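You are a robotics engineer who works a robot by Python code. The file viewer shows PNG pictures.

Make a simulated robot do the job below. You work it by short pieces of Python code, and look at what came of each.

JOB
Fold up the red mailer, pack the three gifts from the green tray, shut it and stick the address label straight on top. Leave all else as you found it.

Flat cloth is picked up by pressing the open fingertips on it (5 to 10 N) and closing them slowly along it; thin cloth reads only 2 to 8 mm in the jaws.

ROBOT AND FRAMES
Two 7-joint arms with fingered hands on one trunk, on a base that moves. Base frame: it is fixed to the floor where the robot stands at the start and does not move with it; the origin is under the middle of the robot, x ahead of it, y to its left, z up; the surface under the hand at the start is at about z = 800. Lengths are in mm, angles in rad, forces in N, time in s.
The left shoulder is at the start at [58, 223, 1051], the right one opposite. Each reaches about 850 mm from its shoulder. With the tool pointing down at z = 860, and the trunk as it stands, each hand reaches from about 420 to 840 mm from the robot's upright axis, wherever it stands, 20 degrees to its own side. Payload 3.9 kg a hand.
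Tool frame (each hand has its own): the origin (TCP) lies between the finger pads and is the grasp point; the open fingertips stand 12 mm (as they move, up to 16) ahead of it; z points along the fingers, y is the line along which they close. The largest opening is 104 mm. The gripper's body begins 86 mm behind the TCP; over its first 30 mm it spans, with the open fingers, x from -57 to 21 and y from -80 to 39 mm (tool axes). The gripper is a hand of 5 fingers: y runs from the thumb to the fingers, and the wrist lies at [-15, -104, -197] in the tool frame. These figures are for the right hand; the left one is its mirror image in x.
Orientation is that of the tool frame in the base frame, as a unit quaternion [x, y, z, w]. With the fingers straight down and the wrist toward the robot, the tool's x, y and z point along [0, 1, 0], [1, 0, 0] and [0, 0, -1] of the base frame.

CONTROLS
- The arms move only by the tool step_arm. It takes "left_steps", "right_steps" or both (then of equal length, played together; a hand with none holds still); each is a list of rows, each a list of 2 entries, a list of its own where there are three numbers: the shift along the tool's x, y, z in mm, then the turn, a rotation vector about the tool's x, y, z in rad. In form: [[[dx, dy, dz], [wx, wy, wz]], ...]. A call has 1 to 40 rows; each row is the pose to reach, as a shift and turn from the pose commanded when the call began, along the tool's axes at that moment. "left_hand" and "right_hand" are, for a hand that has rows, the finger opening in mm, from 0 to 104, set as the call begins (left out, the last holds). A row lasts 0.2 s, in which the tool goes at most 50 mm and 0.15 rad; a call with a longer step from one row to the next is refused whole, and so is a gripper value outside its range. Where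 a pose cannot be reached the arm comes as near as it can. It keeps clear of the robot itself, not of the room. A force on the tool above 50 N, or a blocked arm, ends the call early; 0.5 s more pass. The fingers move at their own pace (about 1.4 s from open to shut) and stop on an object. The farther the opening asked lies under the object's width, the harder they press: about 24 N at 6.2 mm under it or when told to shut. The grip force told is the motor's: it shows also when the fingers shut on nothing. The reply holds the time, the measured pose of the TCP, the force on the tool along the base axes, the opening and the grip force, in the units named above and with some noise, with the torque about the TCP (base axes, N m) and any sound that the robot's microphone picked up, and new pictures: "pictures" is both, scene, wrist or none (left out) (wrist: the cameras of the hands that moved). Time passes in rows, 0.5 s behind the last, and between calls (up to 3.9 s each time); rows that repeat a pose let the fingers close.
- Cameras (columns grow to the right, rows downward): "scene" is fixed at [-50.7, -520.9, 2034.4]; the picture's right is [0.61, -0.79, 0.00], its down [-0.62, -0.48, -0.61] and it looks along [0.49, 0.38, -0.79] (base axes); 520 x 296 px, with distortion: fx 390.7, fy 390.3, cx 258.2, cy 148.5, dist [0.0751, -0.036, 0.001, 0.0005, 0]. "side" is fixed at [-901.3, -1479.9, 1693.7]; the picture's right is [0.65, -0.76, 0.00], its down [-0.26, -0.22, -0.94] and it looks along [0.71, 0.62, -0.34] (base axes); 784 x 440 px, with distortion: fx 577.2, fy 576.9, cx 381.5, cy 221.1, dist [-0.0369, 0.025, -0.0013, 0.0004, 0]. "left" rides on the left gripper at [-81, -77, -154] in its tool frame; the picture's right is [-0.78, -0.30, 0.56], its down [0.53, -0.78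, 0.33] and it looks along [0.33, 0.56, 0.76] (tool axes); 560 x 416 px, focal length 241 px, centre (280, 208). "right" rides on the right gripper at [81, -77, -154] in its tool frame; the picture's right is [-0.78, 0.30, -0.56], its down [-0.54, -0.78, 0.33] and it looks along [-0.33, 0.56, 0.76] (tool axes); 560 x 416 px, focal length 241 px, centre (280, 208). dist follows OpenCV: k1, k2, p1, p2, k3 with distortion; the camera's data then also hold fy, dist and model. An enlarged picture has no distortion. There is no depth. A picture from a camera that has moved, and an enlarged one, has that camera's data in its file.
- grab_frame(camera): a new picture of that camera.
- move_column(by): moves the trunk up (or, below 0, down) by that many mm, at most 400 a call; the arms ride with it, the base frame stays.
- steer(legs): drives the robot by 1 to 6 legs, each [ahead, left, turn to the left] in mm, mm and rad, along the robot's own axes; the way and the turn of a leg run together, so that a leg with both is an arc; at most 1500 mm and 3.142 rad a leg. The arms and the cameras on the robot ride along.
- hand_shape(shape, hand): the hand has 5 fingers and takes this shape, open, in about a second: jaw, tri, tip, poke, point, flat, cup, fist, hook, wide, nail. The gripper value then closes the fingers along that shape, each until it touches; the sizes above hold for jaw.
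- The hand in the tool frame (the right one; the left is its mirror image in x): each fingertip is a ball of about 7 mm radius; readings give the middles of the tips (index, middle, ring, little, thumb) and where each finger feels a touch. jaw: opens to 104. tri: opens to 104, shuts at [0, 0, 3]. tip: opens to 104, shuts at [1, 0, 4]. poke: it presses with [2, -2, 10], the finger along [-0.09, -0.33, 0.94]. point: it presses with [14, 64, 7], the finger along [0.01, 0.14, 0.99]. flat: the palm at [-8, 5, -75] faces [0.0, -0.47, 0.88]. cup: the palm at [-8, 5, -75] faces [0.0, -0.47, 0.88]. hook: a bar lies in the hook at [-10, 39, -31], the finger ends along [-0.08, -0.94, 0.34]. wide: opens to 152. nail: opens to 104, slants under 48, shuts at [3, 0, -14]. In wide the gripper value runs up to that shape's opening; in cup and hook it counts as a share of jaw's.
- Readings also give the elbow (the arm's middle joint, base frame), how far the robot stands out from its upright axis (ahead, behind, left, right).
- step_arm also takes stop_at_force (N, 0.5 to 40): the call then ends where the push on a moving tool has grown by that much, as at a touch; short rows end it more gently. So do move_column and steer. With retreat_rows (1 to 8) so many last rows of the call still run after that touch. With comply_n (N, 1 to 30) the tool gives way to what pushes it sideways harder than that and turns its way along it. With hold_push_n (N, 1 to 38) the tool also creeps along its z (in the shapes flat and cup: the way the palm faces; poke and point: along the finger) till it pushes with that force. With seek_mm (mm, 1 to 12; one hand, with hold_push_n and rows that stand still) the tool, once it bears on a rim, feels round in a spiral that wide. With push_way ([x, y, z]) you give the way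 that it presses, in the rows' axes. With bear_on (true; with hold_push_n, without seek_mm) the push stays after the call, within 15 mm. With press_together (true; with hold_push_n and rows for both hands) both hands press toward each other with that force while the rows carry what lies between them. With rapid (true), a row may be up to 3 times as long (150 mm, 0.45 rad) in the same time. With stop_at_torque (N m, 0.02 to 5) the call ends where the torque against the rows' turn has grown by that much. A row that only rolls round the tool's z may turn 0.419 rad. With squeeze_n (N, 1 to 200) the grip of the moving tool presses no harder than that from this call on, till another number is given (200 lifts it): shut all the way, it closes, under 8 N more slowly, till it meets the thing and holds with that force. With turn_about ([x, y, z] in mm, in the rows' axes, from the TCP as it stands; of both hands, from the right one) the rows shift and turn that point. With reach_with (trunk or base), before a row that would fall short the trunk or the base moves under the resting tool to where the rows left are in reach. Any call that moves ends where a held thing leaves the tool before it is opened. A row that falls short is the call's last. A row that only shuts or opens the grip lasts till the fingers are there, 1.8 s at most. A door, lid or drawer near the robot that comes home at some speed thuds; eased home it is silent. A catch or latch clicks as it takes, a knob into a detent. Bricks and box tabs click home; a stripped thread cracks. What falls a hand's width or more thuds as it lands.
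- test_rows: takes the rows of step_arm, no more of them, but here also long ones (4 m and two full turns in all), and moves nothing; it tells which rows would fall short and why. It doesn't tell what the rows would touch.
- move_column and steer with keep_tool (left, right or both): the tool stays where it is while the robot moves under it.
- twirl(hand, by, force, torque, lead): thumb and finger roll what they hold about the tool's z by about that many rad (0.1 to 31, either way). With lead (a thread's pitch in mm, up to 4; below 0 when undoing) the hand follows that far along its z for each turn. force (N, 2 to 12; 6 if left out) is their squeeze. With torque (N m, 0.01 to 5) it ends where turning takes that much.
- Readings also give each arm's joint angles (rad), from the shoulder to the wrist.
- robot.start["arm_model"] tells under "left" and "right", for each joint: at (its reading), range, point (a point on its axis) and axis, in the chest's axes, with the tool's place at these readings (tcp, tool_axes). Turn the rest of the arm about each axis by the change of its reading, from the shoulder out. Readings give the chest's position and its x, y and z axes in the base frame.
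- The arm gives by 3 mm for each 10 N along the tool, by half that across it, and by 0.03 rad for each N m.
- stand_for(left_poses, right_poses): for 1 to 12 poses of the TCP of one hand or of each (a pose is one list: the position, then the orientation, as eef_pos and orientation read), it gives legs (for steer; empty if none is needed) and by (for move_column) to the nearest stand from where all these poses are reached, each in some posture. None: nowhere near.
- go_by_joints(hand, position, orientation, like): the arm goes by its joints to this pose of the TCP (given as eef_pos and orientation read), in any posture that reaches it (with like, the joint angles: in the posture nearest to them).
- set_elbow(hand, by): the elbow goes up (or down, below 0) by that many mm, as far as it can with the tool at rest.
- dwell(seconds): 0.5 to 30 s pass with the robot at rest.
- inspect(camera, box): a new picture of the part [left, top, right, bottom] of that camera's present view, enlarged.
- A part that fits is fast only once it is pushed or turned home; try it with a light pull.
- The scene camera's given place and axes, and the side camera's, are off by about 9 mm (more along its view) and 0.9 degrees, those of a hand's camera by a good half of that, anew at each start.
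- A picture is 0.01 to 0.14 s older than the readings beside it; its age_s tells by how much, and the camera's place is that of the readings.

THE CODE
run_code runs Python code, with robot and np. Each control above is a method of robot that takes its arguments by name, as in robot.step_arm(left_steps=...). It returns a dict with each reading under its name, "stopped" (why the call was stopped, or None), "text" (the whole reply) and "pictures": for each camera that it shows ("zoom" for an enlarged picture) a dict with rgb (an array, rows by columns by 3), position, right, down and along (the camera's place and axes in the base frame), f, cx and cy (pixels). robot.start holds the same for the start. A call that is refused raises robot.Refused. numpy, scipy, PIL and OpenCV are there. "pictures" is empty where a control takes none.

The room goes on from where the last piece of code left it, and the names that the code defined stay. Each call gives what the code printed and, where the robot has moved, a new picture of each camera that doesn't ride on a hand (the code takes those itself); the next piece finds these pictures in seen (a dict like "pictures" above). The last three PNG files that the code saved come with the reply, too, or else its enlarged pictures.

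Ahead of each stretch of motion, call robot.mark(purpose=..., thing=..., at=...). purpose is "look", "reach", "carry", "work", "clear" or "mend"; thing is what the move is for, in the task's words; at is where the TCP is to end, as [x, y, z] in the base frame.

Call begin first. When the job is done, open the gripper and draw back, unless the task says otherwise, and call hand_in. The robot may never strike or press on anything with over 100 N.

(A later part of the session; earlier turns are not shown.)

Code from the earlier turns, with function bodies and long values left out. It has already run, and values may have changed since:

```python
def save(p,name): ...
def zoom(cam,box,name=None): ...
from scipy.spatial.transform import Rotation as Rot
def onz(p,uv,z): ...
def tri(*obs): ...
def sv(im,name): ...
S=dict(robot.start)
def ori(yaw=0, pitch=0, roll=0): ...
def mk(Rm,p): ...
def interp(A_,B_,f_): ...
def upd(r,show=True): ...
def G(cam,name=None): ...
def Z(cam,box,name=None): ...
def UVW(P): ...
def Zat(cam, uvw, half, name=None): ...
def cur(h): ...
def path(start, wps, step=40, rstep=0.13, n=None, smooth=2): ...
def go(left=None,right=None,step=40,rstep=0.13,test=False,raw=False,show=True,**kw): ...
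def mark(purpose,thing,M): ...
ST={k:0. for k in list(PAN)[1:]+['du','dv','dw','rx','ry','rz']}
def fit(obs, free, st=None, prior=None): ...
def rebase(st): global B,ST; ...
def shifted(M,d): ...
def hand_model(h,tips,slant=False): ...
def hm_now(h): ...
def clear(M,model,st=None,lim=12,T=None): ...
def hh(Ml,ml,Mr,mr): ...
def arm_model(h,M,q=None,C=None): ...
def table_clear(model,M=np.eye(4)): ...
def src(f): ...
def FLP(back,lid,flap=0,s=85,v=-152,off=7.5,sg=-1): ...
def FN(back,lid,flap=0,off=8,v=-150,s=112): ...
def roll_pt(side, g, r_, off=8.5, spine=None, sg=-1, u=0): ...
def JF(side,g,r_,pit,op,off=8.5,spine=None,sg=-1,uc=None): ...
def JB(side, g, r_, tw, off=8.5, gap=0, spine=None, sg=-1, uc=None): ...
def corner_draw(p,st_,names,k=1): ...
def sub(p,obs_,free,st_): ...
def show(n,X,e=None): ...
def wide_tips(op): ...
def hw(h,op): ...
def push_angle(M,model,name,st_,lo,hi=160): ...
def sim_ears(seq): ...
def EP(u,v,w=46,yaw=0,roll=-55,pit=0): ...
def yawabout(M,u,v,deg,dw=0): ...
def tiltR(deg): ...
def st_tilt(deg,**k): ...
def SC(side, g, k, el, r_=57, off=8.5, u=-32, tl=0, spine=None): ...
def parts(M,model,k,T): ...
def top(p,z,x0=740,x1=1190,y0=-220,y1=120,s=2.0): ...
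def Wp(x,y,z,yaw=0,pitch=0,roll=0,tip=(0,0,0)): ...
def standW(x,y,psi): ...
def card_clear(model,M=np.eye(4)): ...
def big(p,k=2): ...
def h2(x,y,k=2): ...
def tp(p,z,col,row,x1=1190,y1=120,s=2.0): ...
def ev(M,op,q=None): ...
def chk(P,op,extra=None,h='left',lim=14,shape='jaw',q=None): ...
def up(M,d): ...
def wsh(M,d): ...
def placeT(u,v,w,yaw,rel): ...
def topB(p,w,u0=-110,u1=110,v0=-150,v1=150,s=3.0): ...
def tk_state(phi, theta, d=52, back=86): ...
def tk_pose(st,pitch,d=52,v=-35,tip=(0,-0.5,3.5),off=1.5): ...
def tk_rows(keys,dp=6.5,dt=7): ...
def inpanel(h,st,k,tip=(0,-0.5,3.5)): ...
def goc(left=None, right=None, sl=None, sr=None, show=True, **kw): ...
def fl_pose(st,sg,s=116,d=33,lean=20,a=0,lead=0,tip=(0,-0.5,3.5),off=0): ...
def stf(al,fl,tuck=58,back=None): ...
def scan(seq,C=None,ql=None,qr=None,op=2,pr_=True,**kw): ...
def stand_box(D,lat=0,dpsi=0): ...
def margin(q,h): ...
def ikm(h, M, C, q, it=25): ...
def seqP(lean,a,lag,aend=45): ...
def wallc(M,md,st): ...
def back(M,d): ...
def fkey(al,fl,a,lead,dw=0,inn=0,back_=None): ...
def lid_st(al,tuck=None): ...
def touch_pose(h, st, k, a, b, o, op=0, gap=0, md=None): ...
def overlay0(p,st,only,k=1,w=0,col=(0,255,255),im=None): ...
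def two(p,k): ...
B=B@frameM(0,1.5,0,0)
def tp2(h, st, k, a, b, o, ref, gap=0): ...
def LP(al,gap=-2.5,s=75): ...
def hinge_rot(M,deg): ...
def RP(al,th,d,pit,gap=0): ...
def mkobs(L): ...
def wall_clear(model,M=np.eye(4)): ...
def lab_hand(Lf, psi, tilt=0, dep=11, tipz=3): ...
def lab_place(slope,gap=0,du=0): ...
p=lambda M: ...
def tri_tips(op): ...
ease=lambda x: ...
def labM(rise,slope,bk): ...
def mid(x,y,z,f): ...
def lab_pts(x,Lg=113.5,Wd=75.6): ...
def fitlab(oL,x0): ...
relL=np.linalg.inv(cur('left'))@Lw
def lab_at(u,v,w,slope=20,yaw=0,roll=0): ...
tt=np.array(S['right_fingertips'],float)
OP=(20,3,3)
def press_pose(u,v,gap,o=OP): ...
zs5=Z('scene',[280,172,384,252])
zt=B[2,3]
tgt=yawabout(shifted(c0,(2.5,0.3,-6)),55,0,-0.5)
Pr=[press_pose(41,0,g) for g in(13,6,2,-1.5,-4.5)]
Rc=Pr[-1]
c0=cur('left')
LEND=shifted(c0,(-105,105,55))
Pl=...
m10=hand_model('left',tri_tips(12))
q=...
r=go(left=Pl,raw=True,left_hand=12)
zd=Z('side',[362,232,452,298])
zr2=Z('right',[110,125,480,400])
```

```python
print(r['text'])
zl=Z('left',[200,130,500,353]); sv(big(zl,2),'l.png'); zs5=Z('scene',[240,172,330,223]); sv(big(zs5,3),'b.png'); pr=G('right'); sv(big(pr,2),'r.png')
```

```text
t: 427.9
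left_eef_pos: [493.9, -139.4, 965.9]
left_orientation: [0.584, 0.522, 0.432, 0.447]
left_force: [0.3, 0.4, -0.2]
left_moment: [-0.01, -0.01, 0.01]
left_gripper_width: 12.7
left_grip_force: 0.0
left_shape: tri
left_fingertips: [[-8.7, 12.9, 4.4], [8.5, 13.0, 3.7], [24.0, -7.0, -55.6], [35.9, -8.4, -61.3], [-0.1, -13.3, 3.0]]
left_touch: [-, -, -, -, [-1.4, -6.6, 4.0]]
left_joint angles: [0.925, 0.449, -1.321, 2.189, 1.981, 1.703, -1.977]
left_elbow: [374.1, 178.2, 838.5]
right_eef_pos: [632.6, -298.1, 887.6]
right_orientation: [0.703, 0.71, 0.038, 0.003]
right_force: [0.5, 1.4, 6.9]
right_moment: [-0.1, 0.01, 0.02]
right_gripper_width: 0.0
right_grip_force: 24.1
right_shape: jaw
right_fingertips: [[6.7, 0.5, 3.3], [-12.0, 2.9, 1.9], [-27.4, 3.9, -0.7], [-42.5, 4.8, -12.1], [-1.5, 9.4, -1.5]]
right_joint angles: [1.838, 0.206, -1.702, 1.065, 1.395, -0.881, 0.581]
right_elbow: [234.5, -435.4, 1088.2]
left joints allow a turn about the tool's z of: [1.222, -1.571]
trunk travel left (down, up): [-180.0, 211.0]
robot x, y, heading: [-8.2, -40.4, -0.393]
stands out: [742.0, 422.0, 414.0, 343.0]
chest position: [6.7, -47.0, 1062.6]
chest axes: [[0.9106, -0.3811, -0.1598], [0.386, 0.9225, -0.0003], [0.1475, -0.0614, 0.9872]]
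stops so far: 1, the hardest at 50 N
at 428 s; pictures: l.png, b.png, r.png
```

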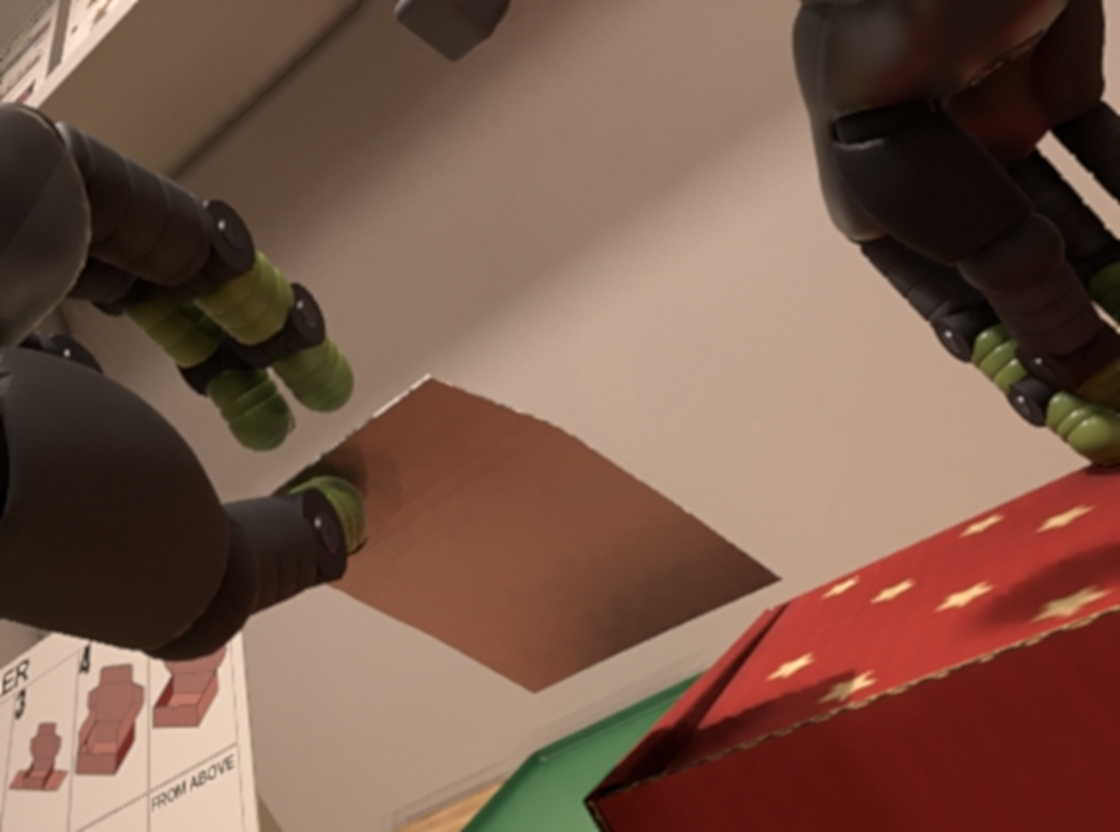

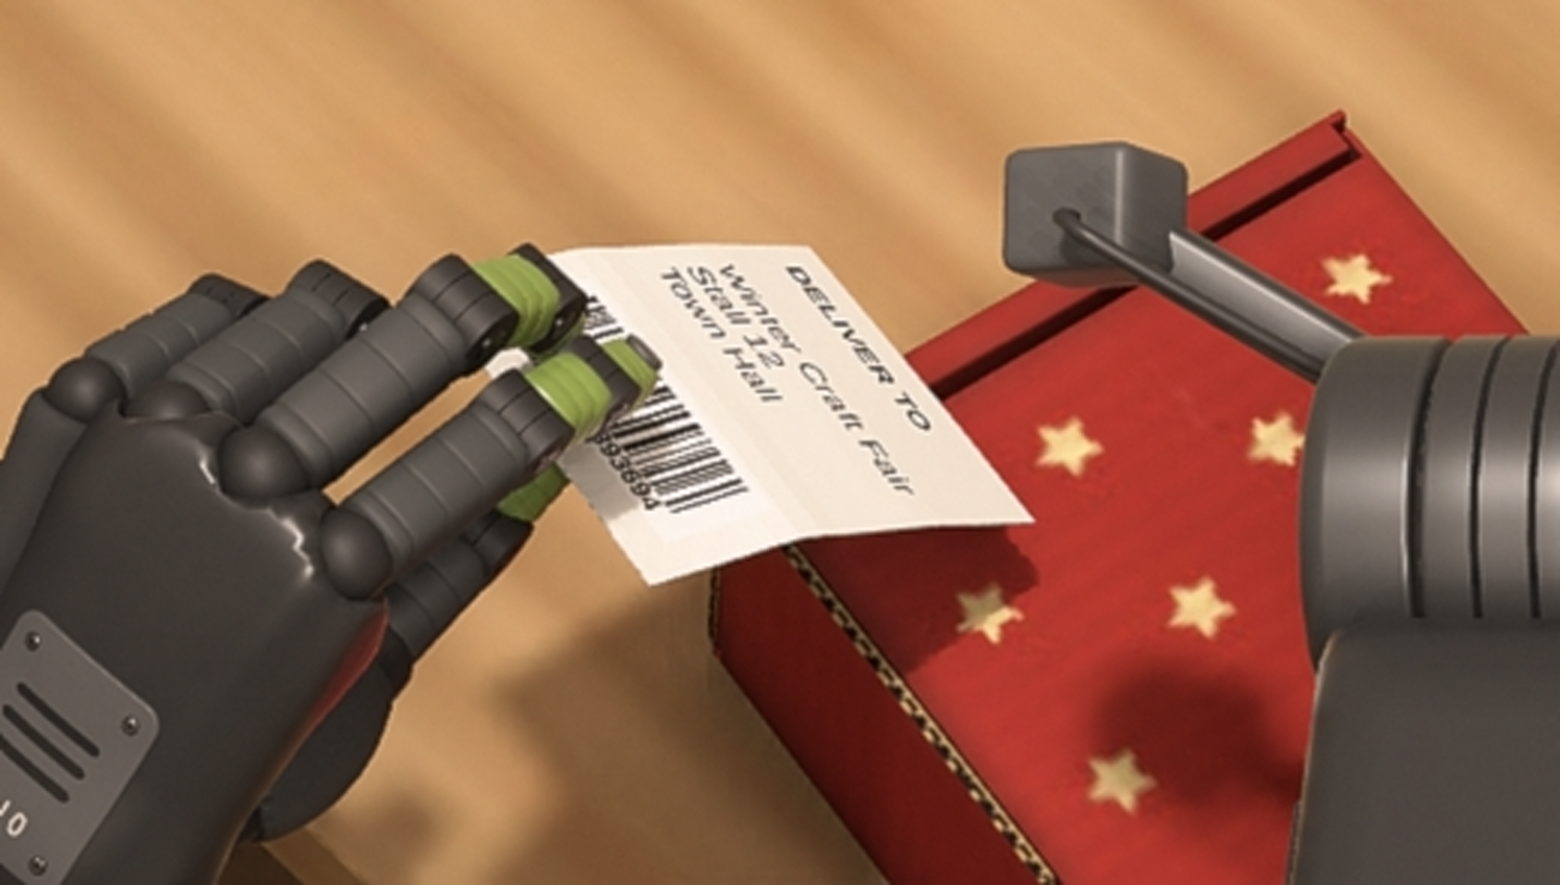

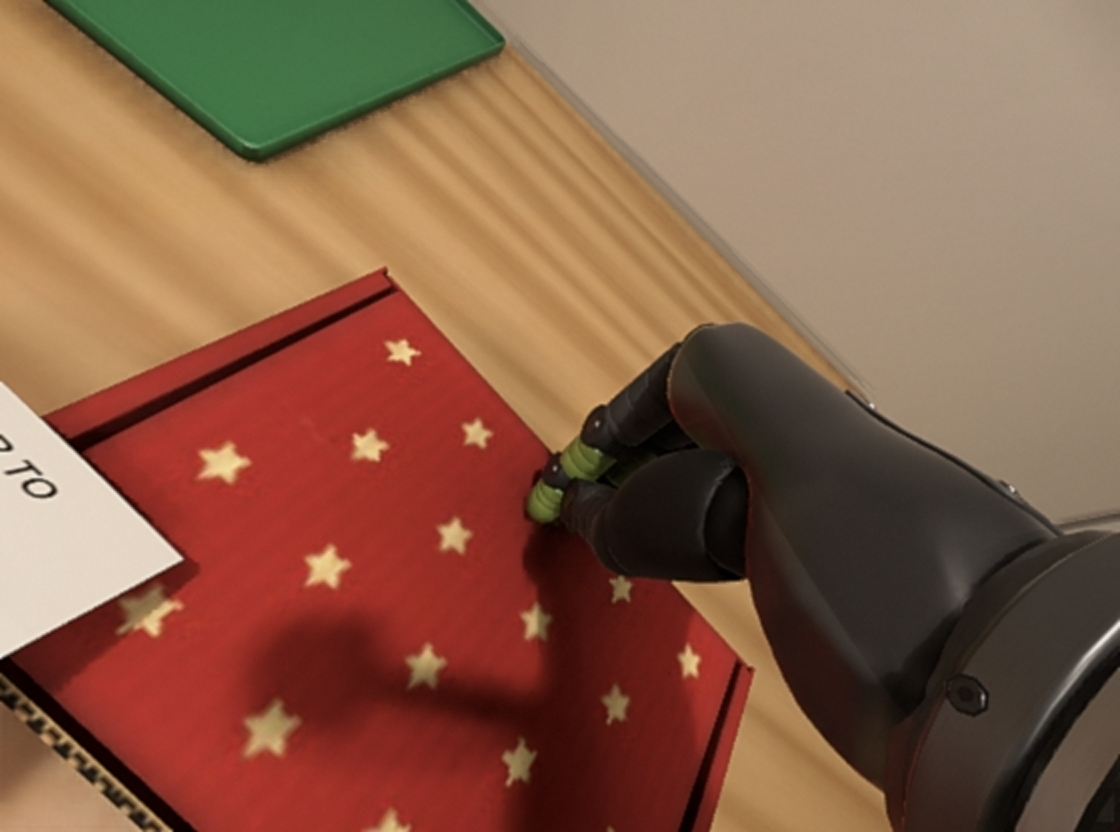

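```python
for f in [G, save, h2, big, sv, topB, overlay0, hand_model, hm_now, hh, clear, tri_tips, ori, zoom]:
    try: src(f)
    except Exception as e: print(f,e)
print(OP, tt)
pS=Z('side',[362,232,452,298],'a.png'); pC=Z('scene',[270,168,384,252],'b.png'); pL=G('left'); save(pL,'c.png')
print(pS['rgb'].shape,pC['rgb'].shape)
```

```text
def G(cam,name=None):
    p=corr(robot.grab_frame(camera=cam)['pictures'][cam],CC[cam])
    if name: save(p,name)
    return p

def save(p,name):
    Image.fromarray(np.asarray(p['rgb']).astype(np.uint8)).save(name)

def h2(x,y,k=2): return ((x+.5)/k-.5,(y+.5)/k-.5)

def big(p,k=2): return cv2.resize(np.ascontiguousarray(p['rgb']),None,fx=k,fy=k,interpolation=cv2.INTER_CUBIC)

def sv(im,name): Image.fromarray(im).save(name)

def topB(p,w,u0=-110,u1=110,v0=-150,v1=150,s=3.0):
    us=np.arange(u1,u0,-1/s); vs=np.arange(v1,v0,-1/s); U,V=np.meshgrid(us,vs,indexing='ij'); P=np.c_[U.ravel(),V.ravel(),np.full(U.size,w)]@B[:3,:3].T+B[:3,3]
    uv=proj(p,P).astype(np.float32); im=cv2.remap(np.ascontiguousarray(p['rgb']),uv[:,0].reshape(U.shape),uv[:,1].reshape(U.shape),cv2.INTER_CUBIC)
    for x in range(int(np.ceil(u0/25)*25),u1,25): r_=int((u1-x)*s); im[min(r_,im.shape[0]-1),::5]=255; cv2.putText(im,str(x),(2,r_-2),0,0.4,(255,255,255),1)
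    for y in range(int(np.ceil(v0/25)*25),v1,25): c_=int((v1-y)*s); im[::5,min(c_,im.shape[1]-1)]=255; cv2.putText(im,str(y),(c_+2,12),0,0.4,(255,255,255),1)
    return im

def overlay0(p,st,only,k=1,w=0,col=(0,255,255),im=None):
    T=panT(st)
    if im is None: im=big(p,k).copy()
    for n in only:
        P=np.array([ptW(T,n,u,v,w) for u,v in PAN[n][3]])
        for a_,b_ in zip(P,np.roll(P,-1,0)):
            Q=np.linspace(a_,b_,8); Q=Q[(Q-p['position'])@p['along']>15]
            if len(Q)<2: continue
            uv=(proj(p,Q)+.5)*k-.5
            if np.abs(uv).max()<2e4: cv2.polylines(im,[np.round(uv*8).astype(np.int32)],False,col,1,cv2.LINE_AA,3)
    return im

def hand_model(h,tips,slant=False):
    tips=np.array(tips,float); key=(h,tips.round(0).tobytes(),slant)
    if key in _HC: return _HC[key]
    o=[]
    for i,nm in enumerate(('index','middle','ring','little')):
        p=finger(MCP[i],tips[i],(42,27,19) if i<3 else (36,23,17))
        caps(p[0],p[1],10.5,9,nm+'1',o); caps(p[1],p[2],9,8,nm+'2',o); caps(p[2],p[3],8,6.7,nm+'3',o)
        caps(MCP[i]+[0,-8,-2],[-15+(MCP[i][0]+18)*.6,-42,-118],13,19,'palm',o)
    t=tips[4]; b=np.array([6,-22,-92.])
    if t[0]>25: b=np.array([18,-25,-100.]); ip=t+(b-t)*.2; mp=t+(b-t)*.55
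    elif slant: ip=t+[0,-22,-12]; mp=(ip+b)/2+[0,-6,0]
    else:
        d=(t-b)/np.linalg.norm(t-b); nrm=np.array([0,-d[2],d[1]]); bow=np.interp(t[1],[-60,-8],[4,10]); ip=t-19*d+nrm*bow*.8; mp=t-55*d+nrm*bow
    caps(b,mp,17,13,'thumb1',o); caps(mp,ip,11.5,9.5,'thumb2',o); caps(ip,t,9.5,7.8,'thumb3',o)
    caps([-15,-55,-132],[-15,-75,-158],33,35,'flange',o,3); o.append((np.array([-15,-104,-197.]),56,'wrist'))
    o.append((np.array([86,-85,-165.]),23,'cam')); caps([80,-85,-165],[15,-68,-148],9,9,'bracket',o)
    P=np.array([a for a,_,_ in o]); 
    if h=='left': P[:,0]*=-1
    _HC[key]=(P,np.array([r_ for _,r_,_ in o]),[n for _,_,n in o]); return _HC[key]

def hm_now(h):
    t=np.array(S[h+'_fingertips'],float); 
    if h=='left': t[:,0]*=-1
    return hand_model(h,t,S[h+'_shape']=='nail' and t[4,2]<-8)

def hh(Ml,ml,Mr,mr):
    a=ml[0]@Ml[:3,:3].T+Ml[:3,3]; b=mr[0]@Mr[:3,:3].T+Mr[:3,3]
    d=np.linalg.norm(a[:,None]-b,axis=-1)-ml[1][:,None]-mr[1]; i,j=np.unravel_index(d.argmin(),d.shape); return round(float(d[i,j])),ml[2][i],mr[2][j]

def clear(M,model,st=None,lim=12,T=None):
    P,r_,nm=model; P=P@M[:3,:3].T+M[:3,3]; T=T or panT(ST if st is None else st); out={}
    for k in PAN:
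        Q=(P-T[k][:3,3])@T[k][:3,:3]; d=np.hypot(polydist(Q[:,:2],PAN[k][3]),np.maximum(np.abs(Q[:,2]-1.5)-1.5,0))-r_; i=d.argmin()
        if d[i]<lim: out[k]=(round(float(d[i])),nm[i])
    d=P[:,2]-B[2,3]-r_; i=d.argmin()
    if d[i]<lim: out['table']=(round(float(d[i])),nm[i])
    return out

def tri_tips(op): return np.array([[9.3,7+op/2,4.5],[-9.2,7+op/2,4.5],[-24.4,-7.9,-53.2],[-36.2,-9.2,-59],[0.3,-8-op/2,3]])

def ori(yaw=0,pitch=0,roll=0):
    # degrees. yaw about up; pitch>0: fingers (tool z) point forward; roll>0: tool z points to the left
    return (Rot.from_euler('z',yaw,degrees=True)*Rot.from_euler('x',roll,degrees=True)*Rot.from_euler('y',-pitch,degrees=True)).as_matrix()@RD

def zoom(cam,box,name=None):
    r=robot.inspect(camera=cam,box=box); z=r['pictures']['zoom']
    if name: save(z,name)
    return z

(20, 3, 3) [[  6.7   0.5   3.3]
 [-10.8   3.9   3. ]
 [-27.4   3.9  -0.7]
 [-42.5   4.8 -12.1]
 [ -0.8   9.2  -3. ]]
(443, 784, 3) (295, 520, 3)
at 428 s; pictures: a.png, b.png, c.png
```

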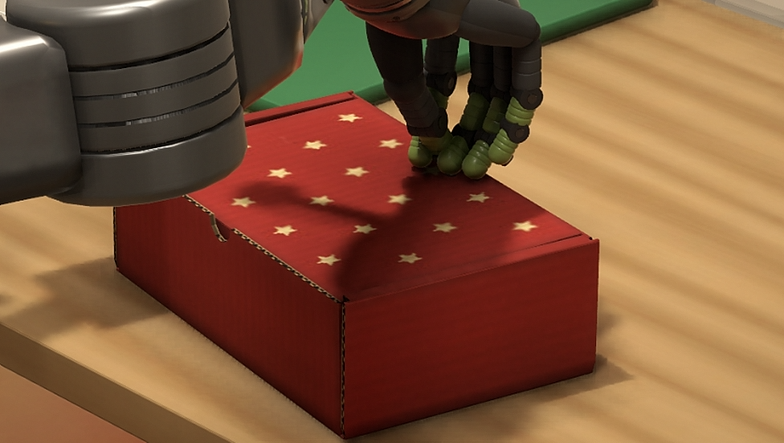

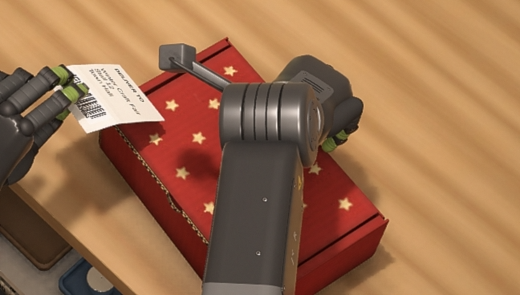

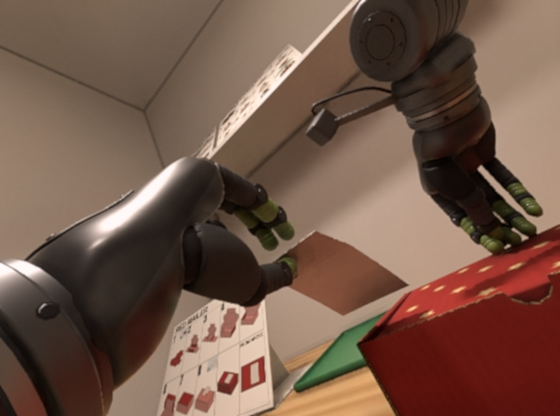

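```python
obs=[(pS,(599,239),'sideR',(77.8,-197.5,0)),(pS,(354,92),'sideL',(77.8,197.5,0)),(pS,(343,303),'sideR',(-77.8,-197.5,0)),
     (pC,(227,37),'sideL',(77.8,197.5,0)),(pC,(389,218),'sideR',(77.8,-197.5,0))]
st=fit(obs,['du','dv','rz'],ST)
sv(overlay0(pS,st,['lid','sideR','front','sideL'],k=2),'a.png'); sv(overlay0(pC,st,['lid','sideR','front','sideL'],k=2),'b.png'); sv(overlay0(pL,st,['lid','sideR','front','sideL'],k=2),'c.png')
```

```text
{'du': -13.7, 'dv': 1.2, 'rz': 0.2} res [-0.3 -0.3 -1.2 -2.   0.9 -0.4  0.5 -0.9  0.1  2. ]
at 428 s; pictures: a.png, b.png, c.png
```

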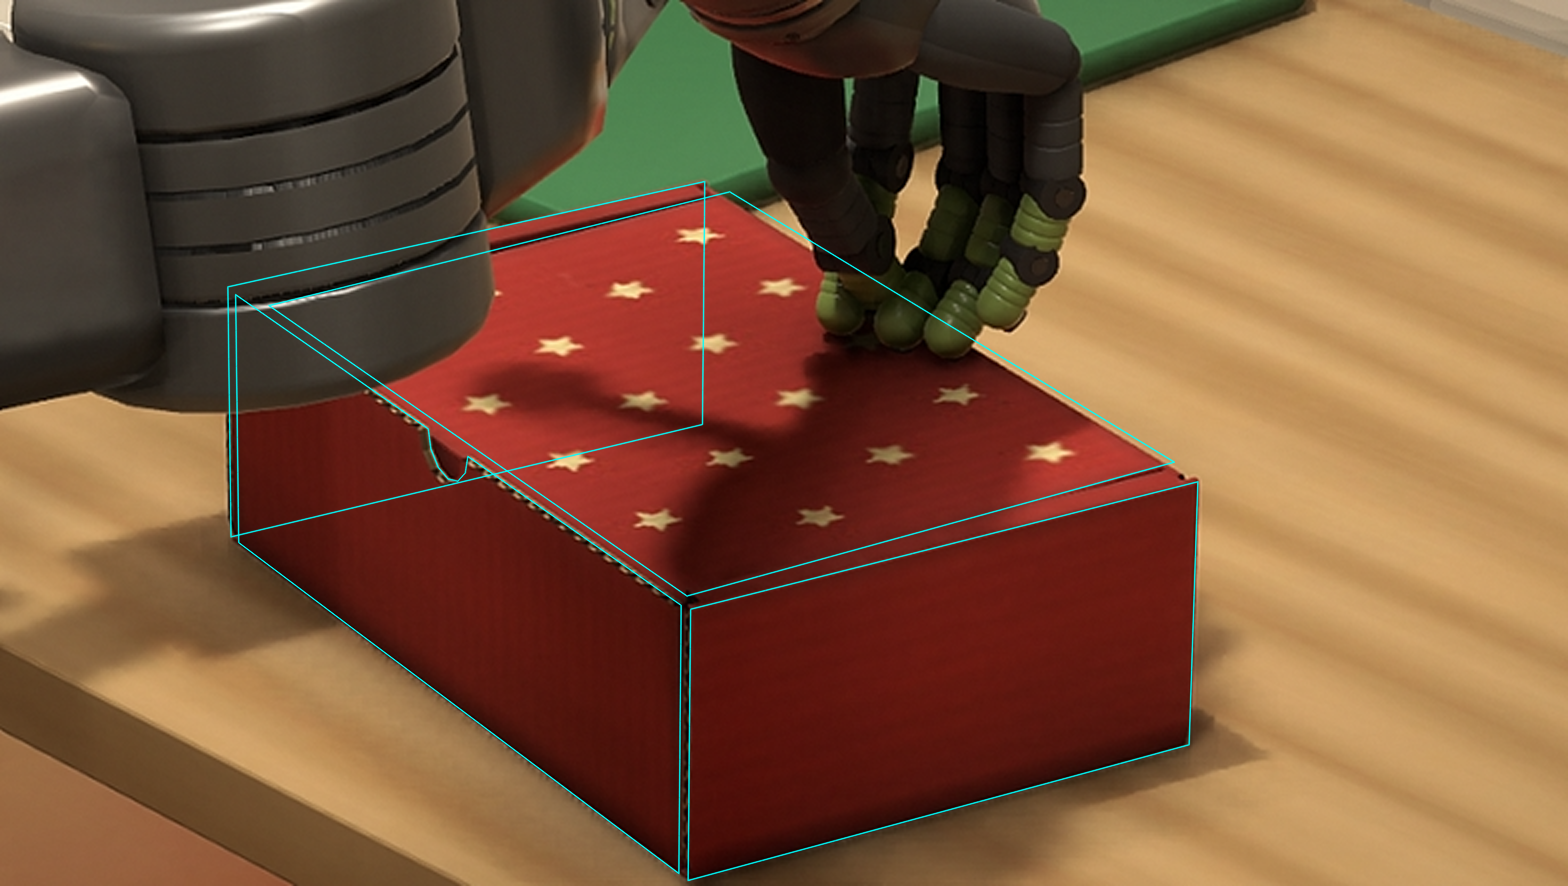

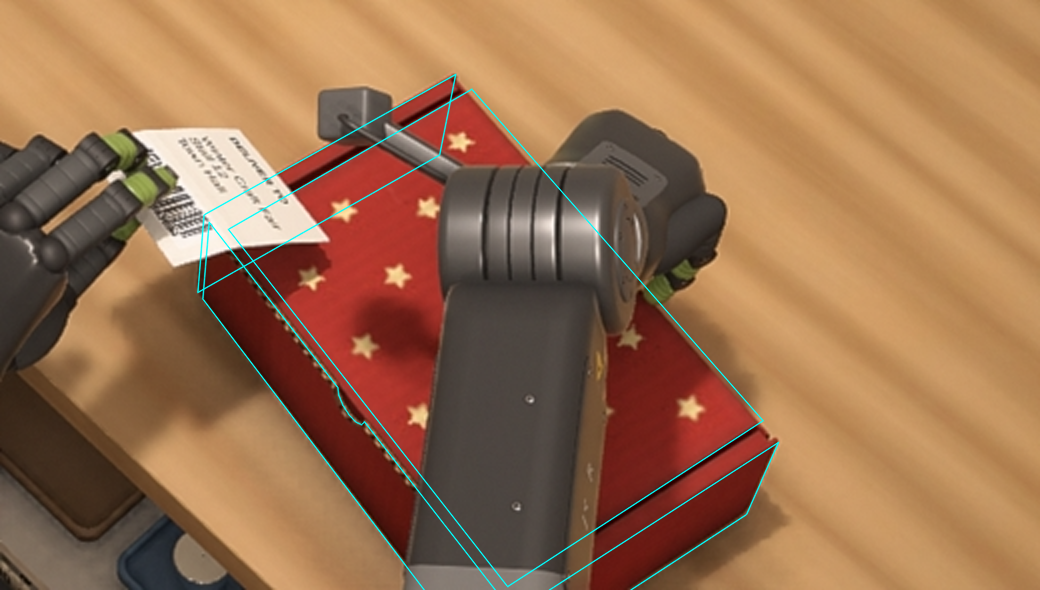

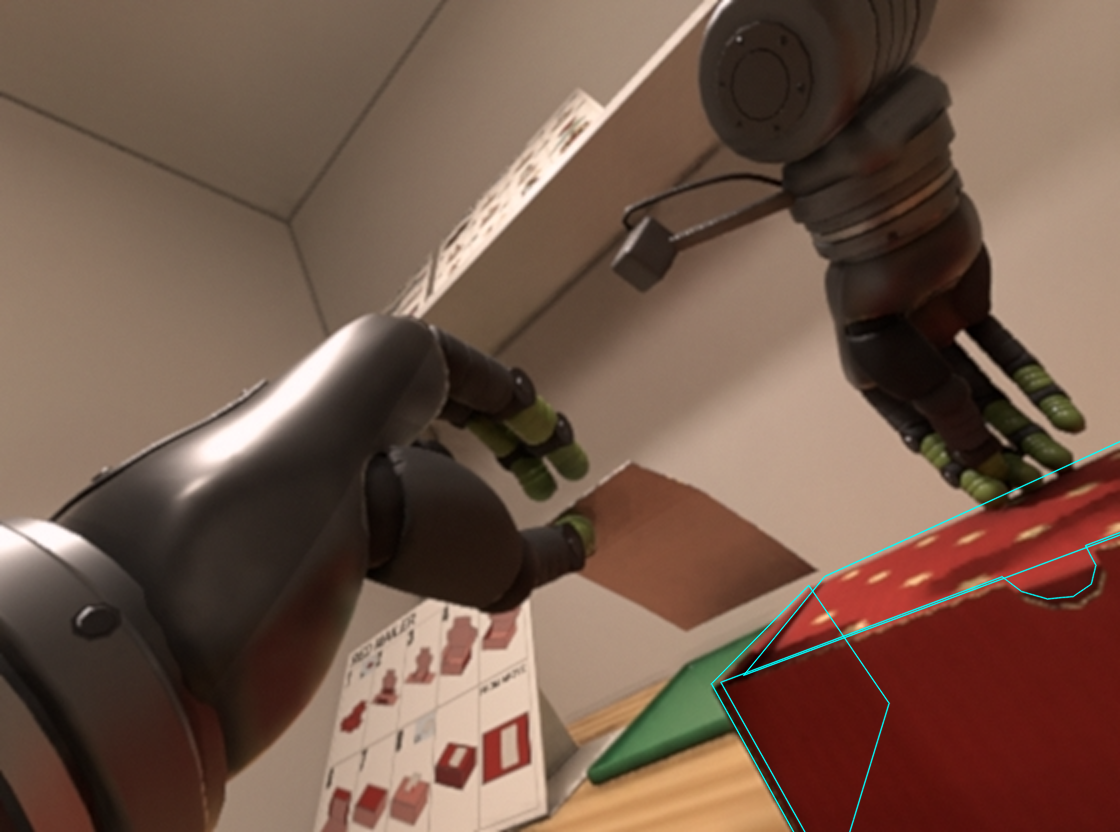

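```python
pK=Z('left',[160,300,290,416],'a.png'); pL2=Z('left',[230,200,420,341],'b.png'); pC2=Z('scene',[270,170,330,230]); sv(big(pC2,2),'c.png'); print(pC2['rgb'].shape)
```

```text
(295, 520, 3)
at 428 s; pictures: a.png, b.png, c.png
```

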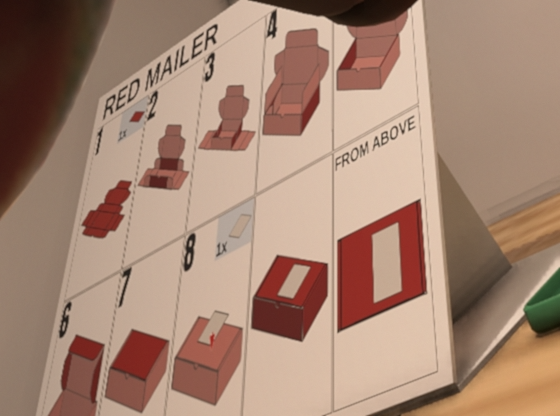

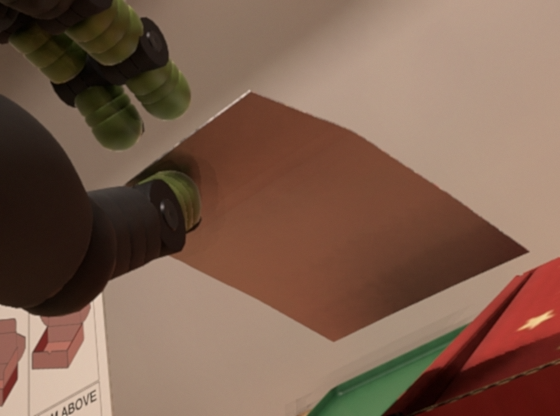

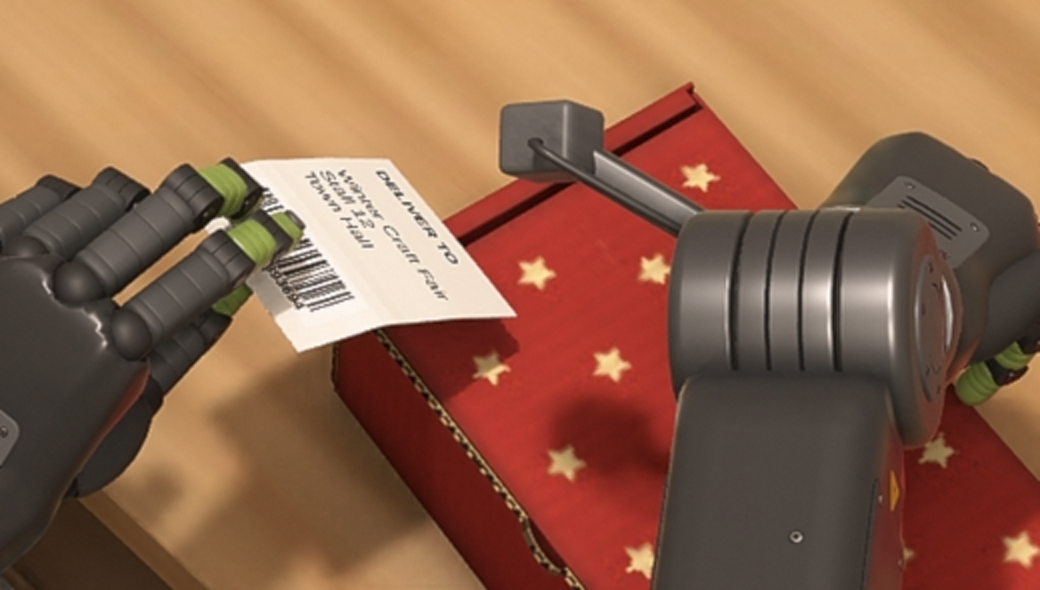

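```python
Bold=B.copy(); RcW=Rc.copy()
st=fit(obs,['du','dv','rz'],ST); rebase(st)
oL=[(pL2,(250,90),'R0'),(pL2,(353,133),'R1'),(pL2,(528,251),'R3'),(pL2,(335,341),'L3'),
    (pC2,h2(298,351),'R0'),(pC2,h2(385,323),'R1'),(pC2,h2(516,317),'R3'),(pC2,h2(389,160),'L3')]
x0=np.array([-140,105,160,0,20,0,18,5.])
xl=fitlab(oL,x0)
Lw=B@mk(Rot.from_euler('ZYX',xl[3:6],degrees=True).as_matrix(),xl[:3]); relN=np.linalg.inv(cur('left'))@Lw
print(relN.round(3)); D=np.linalg.inv(relL)@relN; print(D[:3,3].round(1), Rot.from_matrix(D[:3,:3]).as_euler('ZYX',degrees=True).round(1))
r=upd(robot.dwell(seconds=0.5)) if False else None
print(S['left_fingertips'], S['left_gripper_width']); print(S['text'])
```

```text
{'du': -13.7, 'dv': 1.2, 'rz': 0.2} res [-0.3 -0.3 -1.2 -2.   0.9 -0.4  0.5 -0.9  0.1  2. ]
B [ 584.1 -281.   800.6] -19.22
[-135.2  105.4  158.4    0.4   23.7    0.2   14.4    2.8] res [-0.1  0.4 -0.3 -0.3 -0.   0.1 -0.3 -0.   0.4 -0.2 -0.1  0.4  0.1 -0.1
  0.2  0.3 -0.1 -0. ]
{'L0': [-135.4, 143.2, 158.5], 'R0': [-135.0, 67.6, 158.3], 'L1': [-100.8, 143.5, 143.3], 'R1': [-100.4, 67.9, 143.1], 'L2': [-71.0, 143.7, 119.9], 'R2': [-70.6, 68.1, 119.7], 'L3': [-42.4, 143.9, 95.2], 'R3': [-42.1, 68.3, 94.9]}
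[[-0.239  0.969 -0.067  1.97 ]
 [-0.181  0.023  0.983 -7.477]
 [ 0.954  0.247  0.17  -1.346]
 [ 0.     0.     0.     1.   ]]
[ 5.   1.1 -7.6] [ 1.3  3.8 -0.1]
[[-8.7, 12.9, 4.4], [8.5, 13.0, 3.7], [24.0, -7.0, -55.6], [35.9, -8.4, -61.3], [-0.1, -13.3, 3.0]] 12.7
t: 427.9
left_eef_pos: [493.9, -139.4, 965.9]
left_orientation: [0.584, 0.522, 0.432, 0.447]
left_force: [0.3, 0.4, -0.2]
left_moment: [-0.01, -0.01, 0.01]
left_gripper_width: 12.7
left_grip_force: 0.0
left_shape: tri
left_fingertips: [[-8.7, 12.9, 4.4], [8.5, 13.0, 3.7], [24.0, -7.0, -55.6], [35.9, -8.4, -61.3], [-0.1, -13.3, 3.0]]
left_touch: [-, -, -, -, [-1.4, -6.6, 4.0]]
left_joint angles: [0.925, 0.449, -1.321, 2.189, 1.981, 1.703, -1.977]
left_elbow: [374.1, 178.2, 838.5]
right_eef_pos: [632.6, -298.1, 887.6]
right_orientation: [0.703, 0.71, 0.038, 0.003]
right_force: [0.5, 1.4, 6.9]
right_moment: [-0.1, 0.01, 0.02]
right_gripper_width: 0.0
right_grip_force: 24.1
right_shape: jaw
right_fingertips: [[6.7, 0.5, 3.3], [-12.0, 2.9, 1.9], [-27.4, 3.9, -0.7], [-42.5, 4.8, -12.1], [-1.5, 9.4, -1.5]]
right_joint angles: [1.838, 0.206, -1.702, 1.065, 1.395, -0.881, 0.581]
right_elbow: [234.5, -435.4, 1088.2]
left joints allow a turn about the tool's z of: [1.222, -1.571]
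trunk travel left (down, up): [-180.0, 211.0]
robot x, y, heading: [-8.2, -40.4, -0.393]
stands out: [742.0, 422.0, 414.0, 343.0]
chest position: [6.7, -47.0, 1062.6]
chest axes: [[0.9106, -0.3811, -0.1598], [0.386, 0.9225, -0.0003], [0.1475, -0.0614, 0.9872]]
stops so far: 1, the hardest at 50 N
at 428 s; pictures: none, as the robot has not moved
```

```python
p1=Z('left',[245,232,335,299]); sv(big(p1,2),'a.png')
p2=Zat('side',(-130,105,155),70); sv(big(p2,1),'b.png')
p3=G('right'); sv(big(p3,2),'c.png')
```

```text
at 428 s; pictures: a.png, b.png, c.png
```

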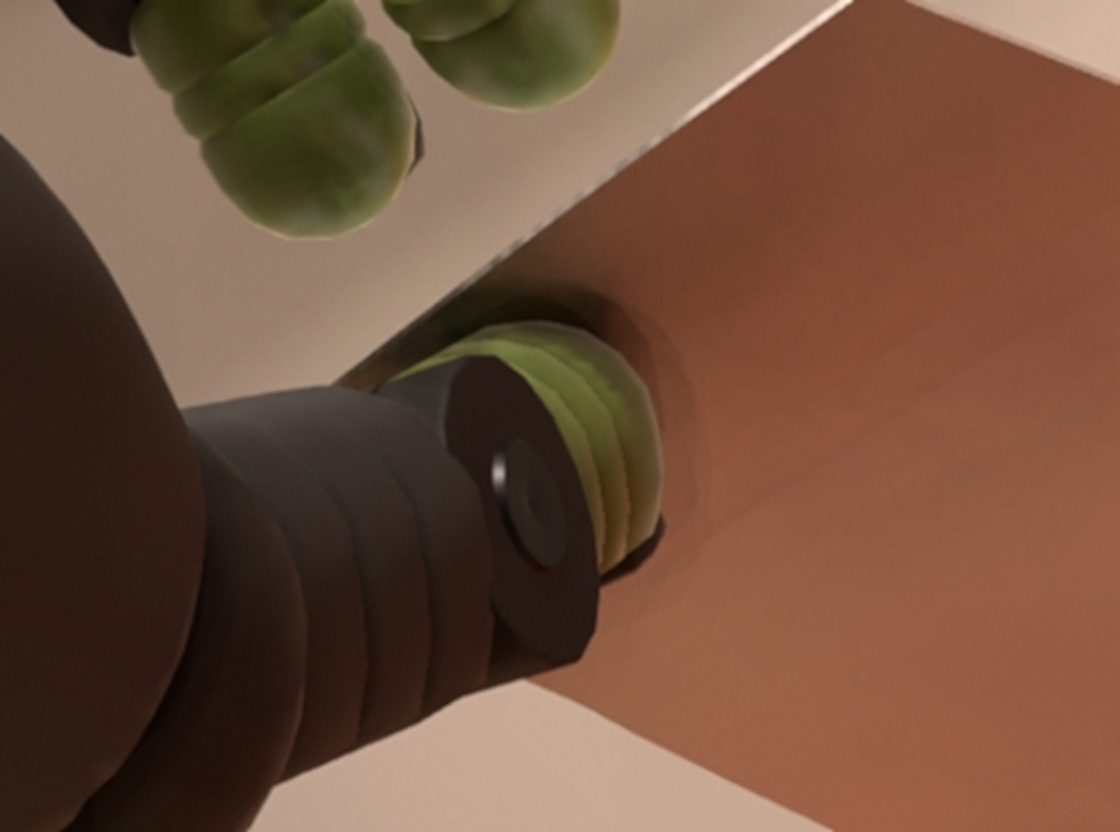

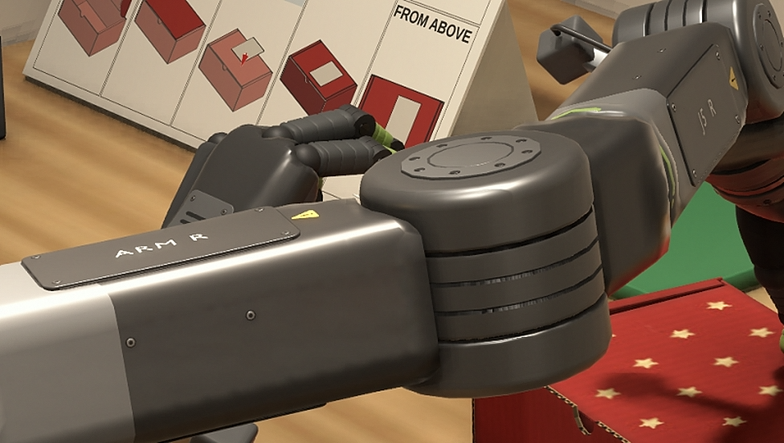

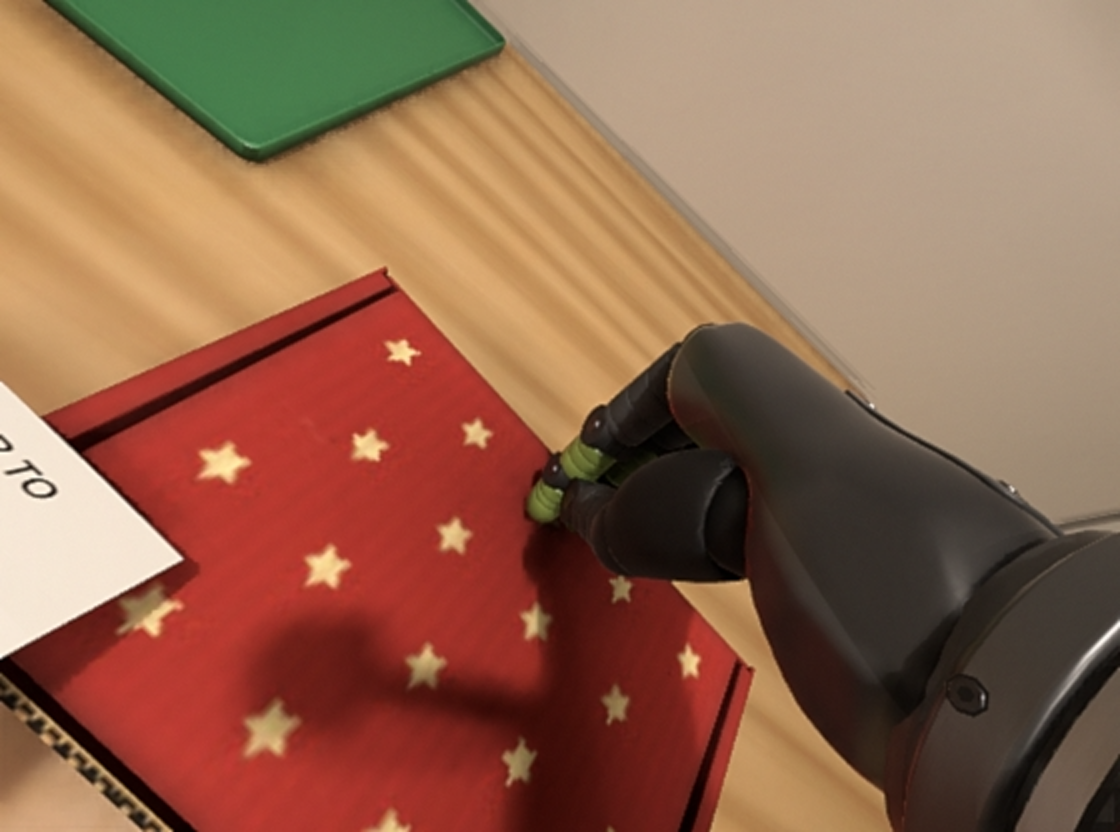

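```python
relL=relN.copy()
SEG=113.5/3
def lidw(u): return 78.2-(78-u)*0.022
def lab_h1(u,w,s,v=0,yaw=0):
    sr=np.radians(s); return lab_at(u-SEG*np.cos(sr),v,w+SEG*np.sin(sr),s,yaw)
def lab_arc(a,s,dw=0,v=0):
    ar=np.radians(a); return lab_h1(56.7-75.6*np.cos(ar),lidw(56.7)+0.4+75.6*np.sin(ar)+dw,s,v)
mL=hm_now('left'); mR=hm_now('right')
a_end=-1.26
for s in (35,45,50,55,60):
    M=lab_arc(a_end,s)
    print(s,UVW(M[:3,3]).round(1),clear(M,mL,lim=30))
    for o in ((20,3,3),(40,3,3),(60,3,3),(20,-10,3),(80,3,3)):
        print('   ',o,[hh(M,mL,press_pose(u,0,0,o),mR) for u in (38,8,0)])
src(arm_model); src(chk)
```

```text
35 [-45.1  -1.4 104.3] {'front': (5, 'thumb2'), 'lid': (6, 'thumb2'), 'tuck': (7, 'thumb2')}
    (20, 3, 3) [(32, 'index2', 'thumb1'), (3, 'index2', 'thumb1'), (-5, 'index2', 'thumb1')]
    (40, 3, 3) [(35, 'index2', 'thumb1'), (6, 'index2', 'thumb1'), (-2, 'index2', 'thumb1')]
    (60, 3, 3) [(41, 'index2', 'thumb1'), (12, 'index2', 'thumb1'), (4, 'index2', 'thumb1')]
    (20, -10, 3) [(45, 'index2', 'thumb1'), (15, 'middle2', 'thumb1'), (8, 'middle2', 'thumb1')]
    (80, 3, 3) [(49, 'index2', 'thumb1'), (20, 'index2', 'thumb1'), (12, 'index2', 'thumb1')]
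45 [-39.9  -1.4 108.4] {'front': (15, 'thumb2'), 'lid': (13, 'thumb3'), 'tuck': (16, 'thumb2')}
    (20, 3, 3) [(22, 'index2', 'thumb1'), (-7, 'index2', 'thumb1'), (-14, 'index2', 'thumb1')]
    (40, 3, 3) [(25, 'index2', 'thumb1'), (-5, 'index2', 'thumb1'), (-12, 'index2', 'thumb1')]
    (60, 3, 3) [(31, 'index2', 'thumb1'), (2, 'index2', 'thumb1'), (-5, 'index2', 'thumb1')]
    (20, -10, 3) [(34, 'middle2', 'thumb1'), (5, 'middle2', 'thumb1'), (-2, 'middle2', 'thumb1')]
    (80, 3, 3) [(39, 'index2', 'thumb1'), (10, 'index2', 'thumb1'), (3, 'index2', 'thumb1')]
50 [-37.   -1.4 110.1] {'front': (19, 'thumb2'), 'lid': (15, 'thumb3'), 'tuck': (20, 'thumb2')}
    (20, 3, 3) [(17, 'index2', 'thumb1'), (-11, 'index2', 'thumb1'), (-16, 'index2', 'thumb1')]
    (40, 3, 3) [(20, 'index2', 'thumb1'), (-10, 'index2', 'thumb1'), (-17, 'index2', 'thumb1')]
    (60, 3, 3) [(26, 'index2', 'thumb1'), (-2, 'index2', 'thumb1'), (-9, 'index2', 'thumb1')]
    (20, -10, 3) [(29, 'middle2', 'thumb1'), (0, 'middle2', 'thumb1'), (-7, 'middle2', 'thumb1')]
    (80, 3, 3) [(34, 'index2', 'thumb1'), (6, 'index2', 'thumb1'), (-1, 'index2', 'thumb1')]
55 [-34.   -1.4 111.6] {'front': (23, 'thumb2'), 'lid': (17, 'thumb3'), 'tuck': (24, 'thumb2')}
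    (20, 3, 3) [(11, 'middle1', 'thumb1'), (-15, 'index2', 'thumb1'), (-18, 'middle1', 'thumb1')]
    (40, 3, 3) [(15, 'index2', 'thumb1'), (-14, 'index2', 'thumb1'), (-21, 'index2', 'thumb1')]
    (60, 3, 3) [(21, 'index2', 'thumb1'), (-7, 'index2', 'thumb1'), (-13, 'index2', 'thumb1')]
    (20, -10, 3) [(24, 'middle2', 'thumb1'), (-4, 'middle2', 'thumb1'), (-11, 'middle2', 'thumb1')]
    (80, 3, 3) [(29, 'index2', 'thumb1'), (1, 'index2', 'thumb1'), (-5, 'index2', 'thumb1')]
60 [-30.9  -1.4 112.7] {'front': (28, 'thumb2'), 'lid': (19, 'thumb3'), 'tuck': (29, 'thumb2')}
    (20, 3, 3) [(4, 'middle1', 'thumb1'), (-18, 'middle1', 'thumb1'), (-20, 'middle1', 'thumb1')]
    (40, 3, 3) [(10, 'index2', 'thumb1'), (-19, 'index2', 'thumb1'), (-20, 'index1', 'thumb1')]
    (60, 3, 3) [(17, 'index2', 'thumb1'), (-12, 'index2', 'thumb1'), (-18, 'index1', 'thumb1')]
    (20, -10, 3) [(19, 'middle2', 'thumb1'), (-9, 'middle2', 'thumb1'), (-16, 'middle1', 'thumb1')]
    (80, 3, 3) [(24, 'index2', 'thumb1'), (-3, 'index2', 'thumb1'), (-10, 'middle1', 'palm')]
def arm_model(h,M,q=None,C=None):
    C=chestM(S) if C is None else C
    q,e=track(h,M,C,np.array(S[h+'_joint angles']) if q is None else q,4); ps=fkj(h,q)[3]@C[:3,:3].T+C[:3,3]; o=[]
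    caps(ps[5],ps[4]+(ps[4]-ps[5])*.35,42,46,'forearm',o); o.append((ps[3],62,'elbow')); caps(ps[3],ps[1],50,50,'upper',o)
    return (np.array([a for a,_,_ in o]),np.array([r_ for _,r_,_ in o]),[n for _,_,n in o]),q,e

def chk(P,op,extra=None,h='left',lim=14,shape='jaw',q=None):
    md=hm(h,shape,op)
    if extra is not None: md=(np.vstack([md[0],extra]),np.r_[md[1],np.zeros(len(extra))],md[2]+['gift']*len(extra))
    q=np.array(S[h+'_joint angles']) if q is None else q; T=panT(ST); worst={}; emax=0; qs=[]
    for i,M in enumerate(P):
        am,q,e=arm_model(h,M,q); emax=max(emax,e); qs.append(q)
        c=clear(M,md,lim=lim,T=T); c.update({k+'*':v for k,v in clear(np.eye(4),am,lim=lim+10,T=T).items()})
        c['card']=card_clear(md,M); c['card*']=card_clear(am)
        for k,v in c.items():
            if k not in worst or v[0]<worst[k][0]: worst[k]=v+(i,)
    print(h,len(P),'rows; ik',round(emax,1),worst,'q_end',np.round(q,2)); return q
at 428 s; pictures: none, as the robot has not moved
```

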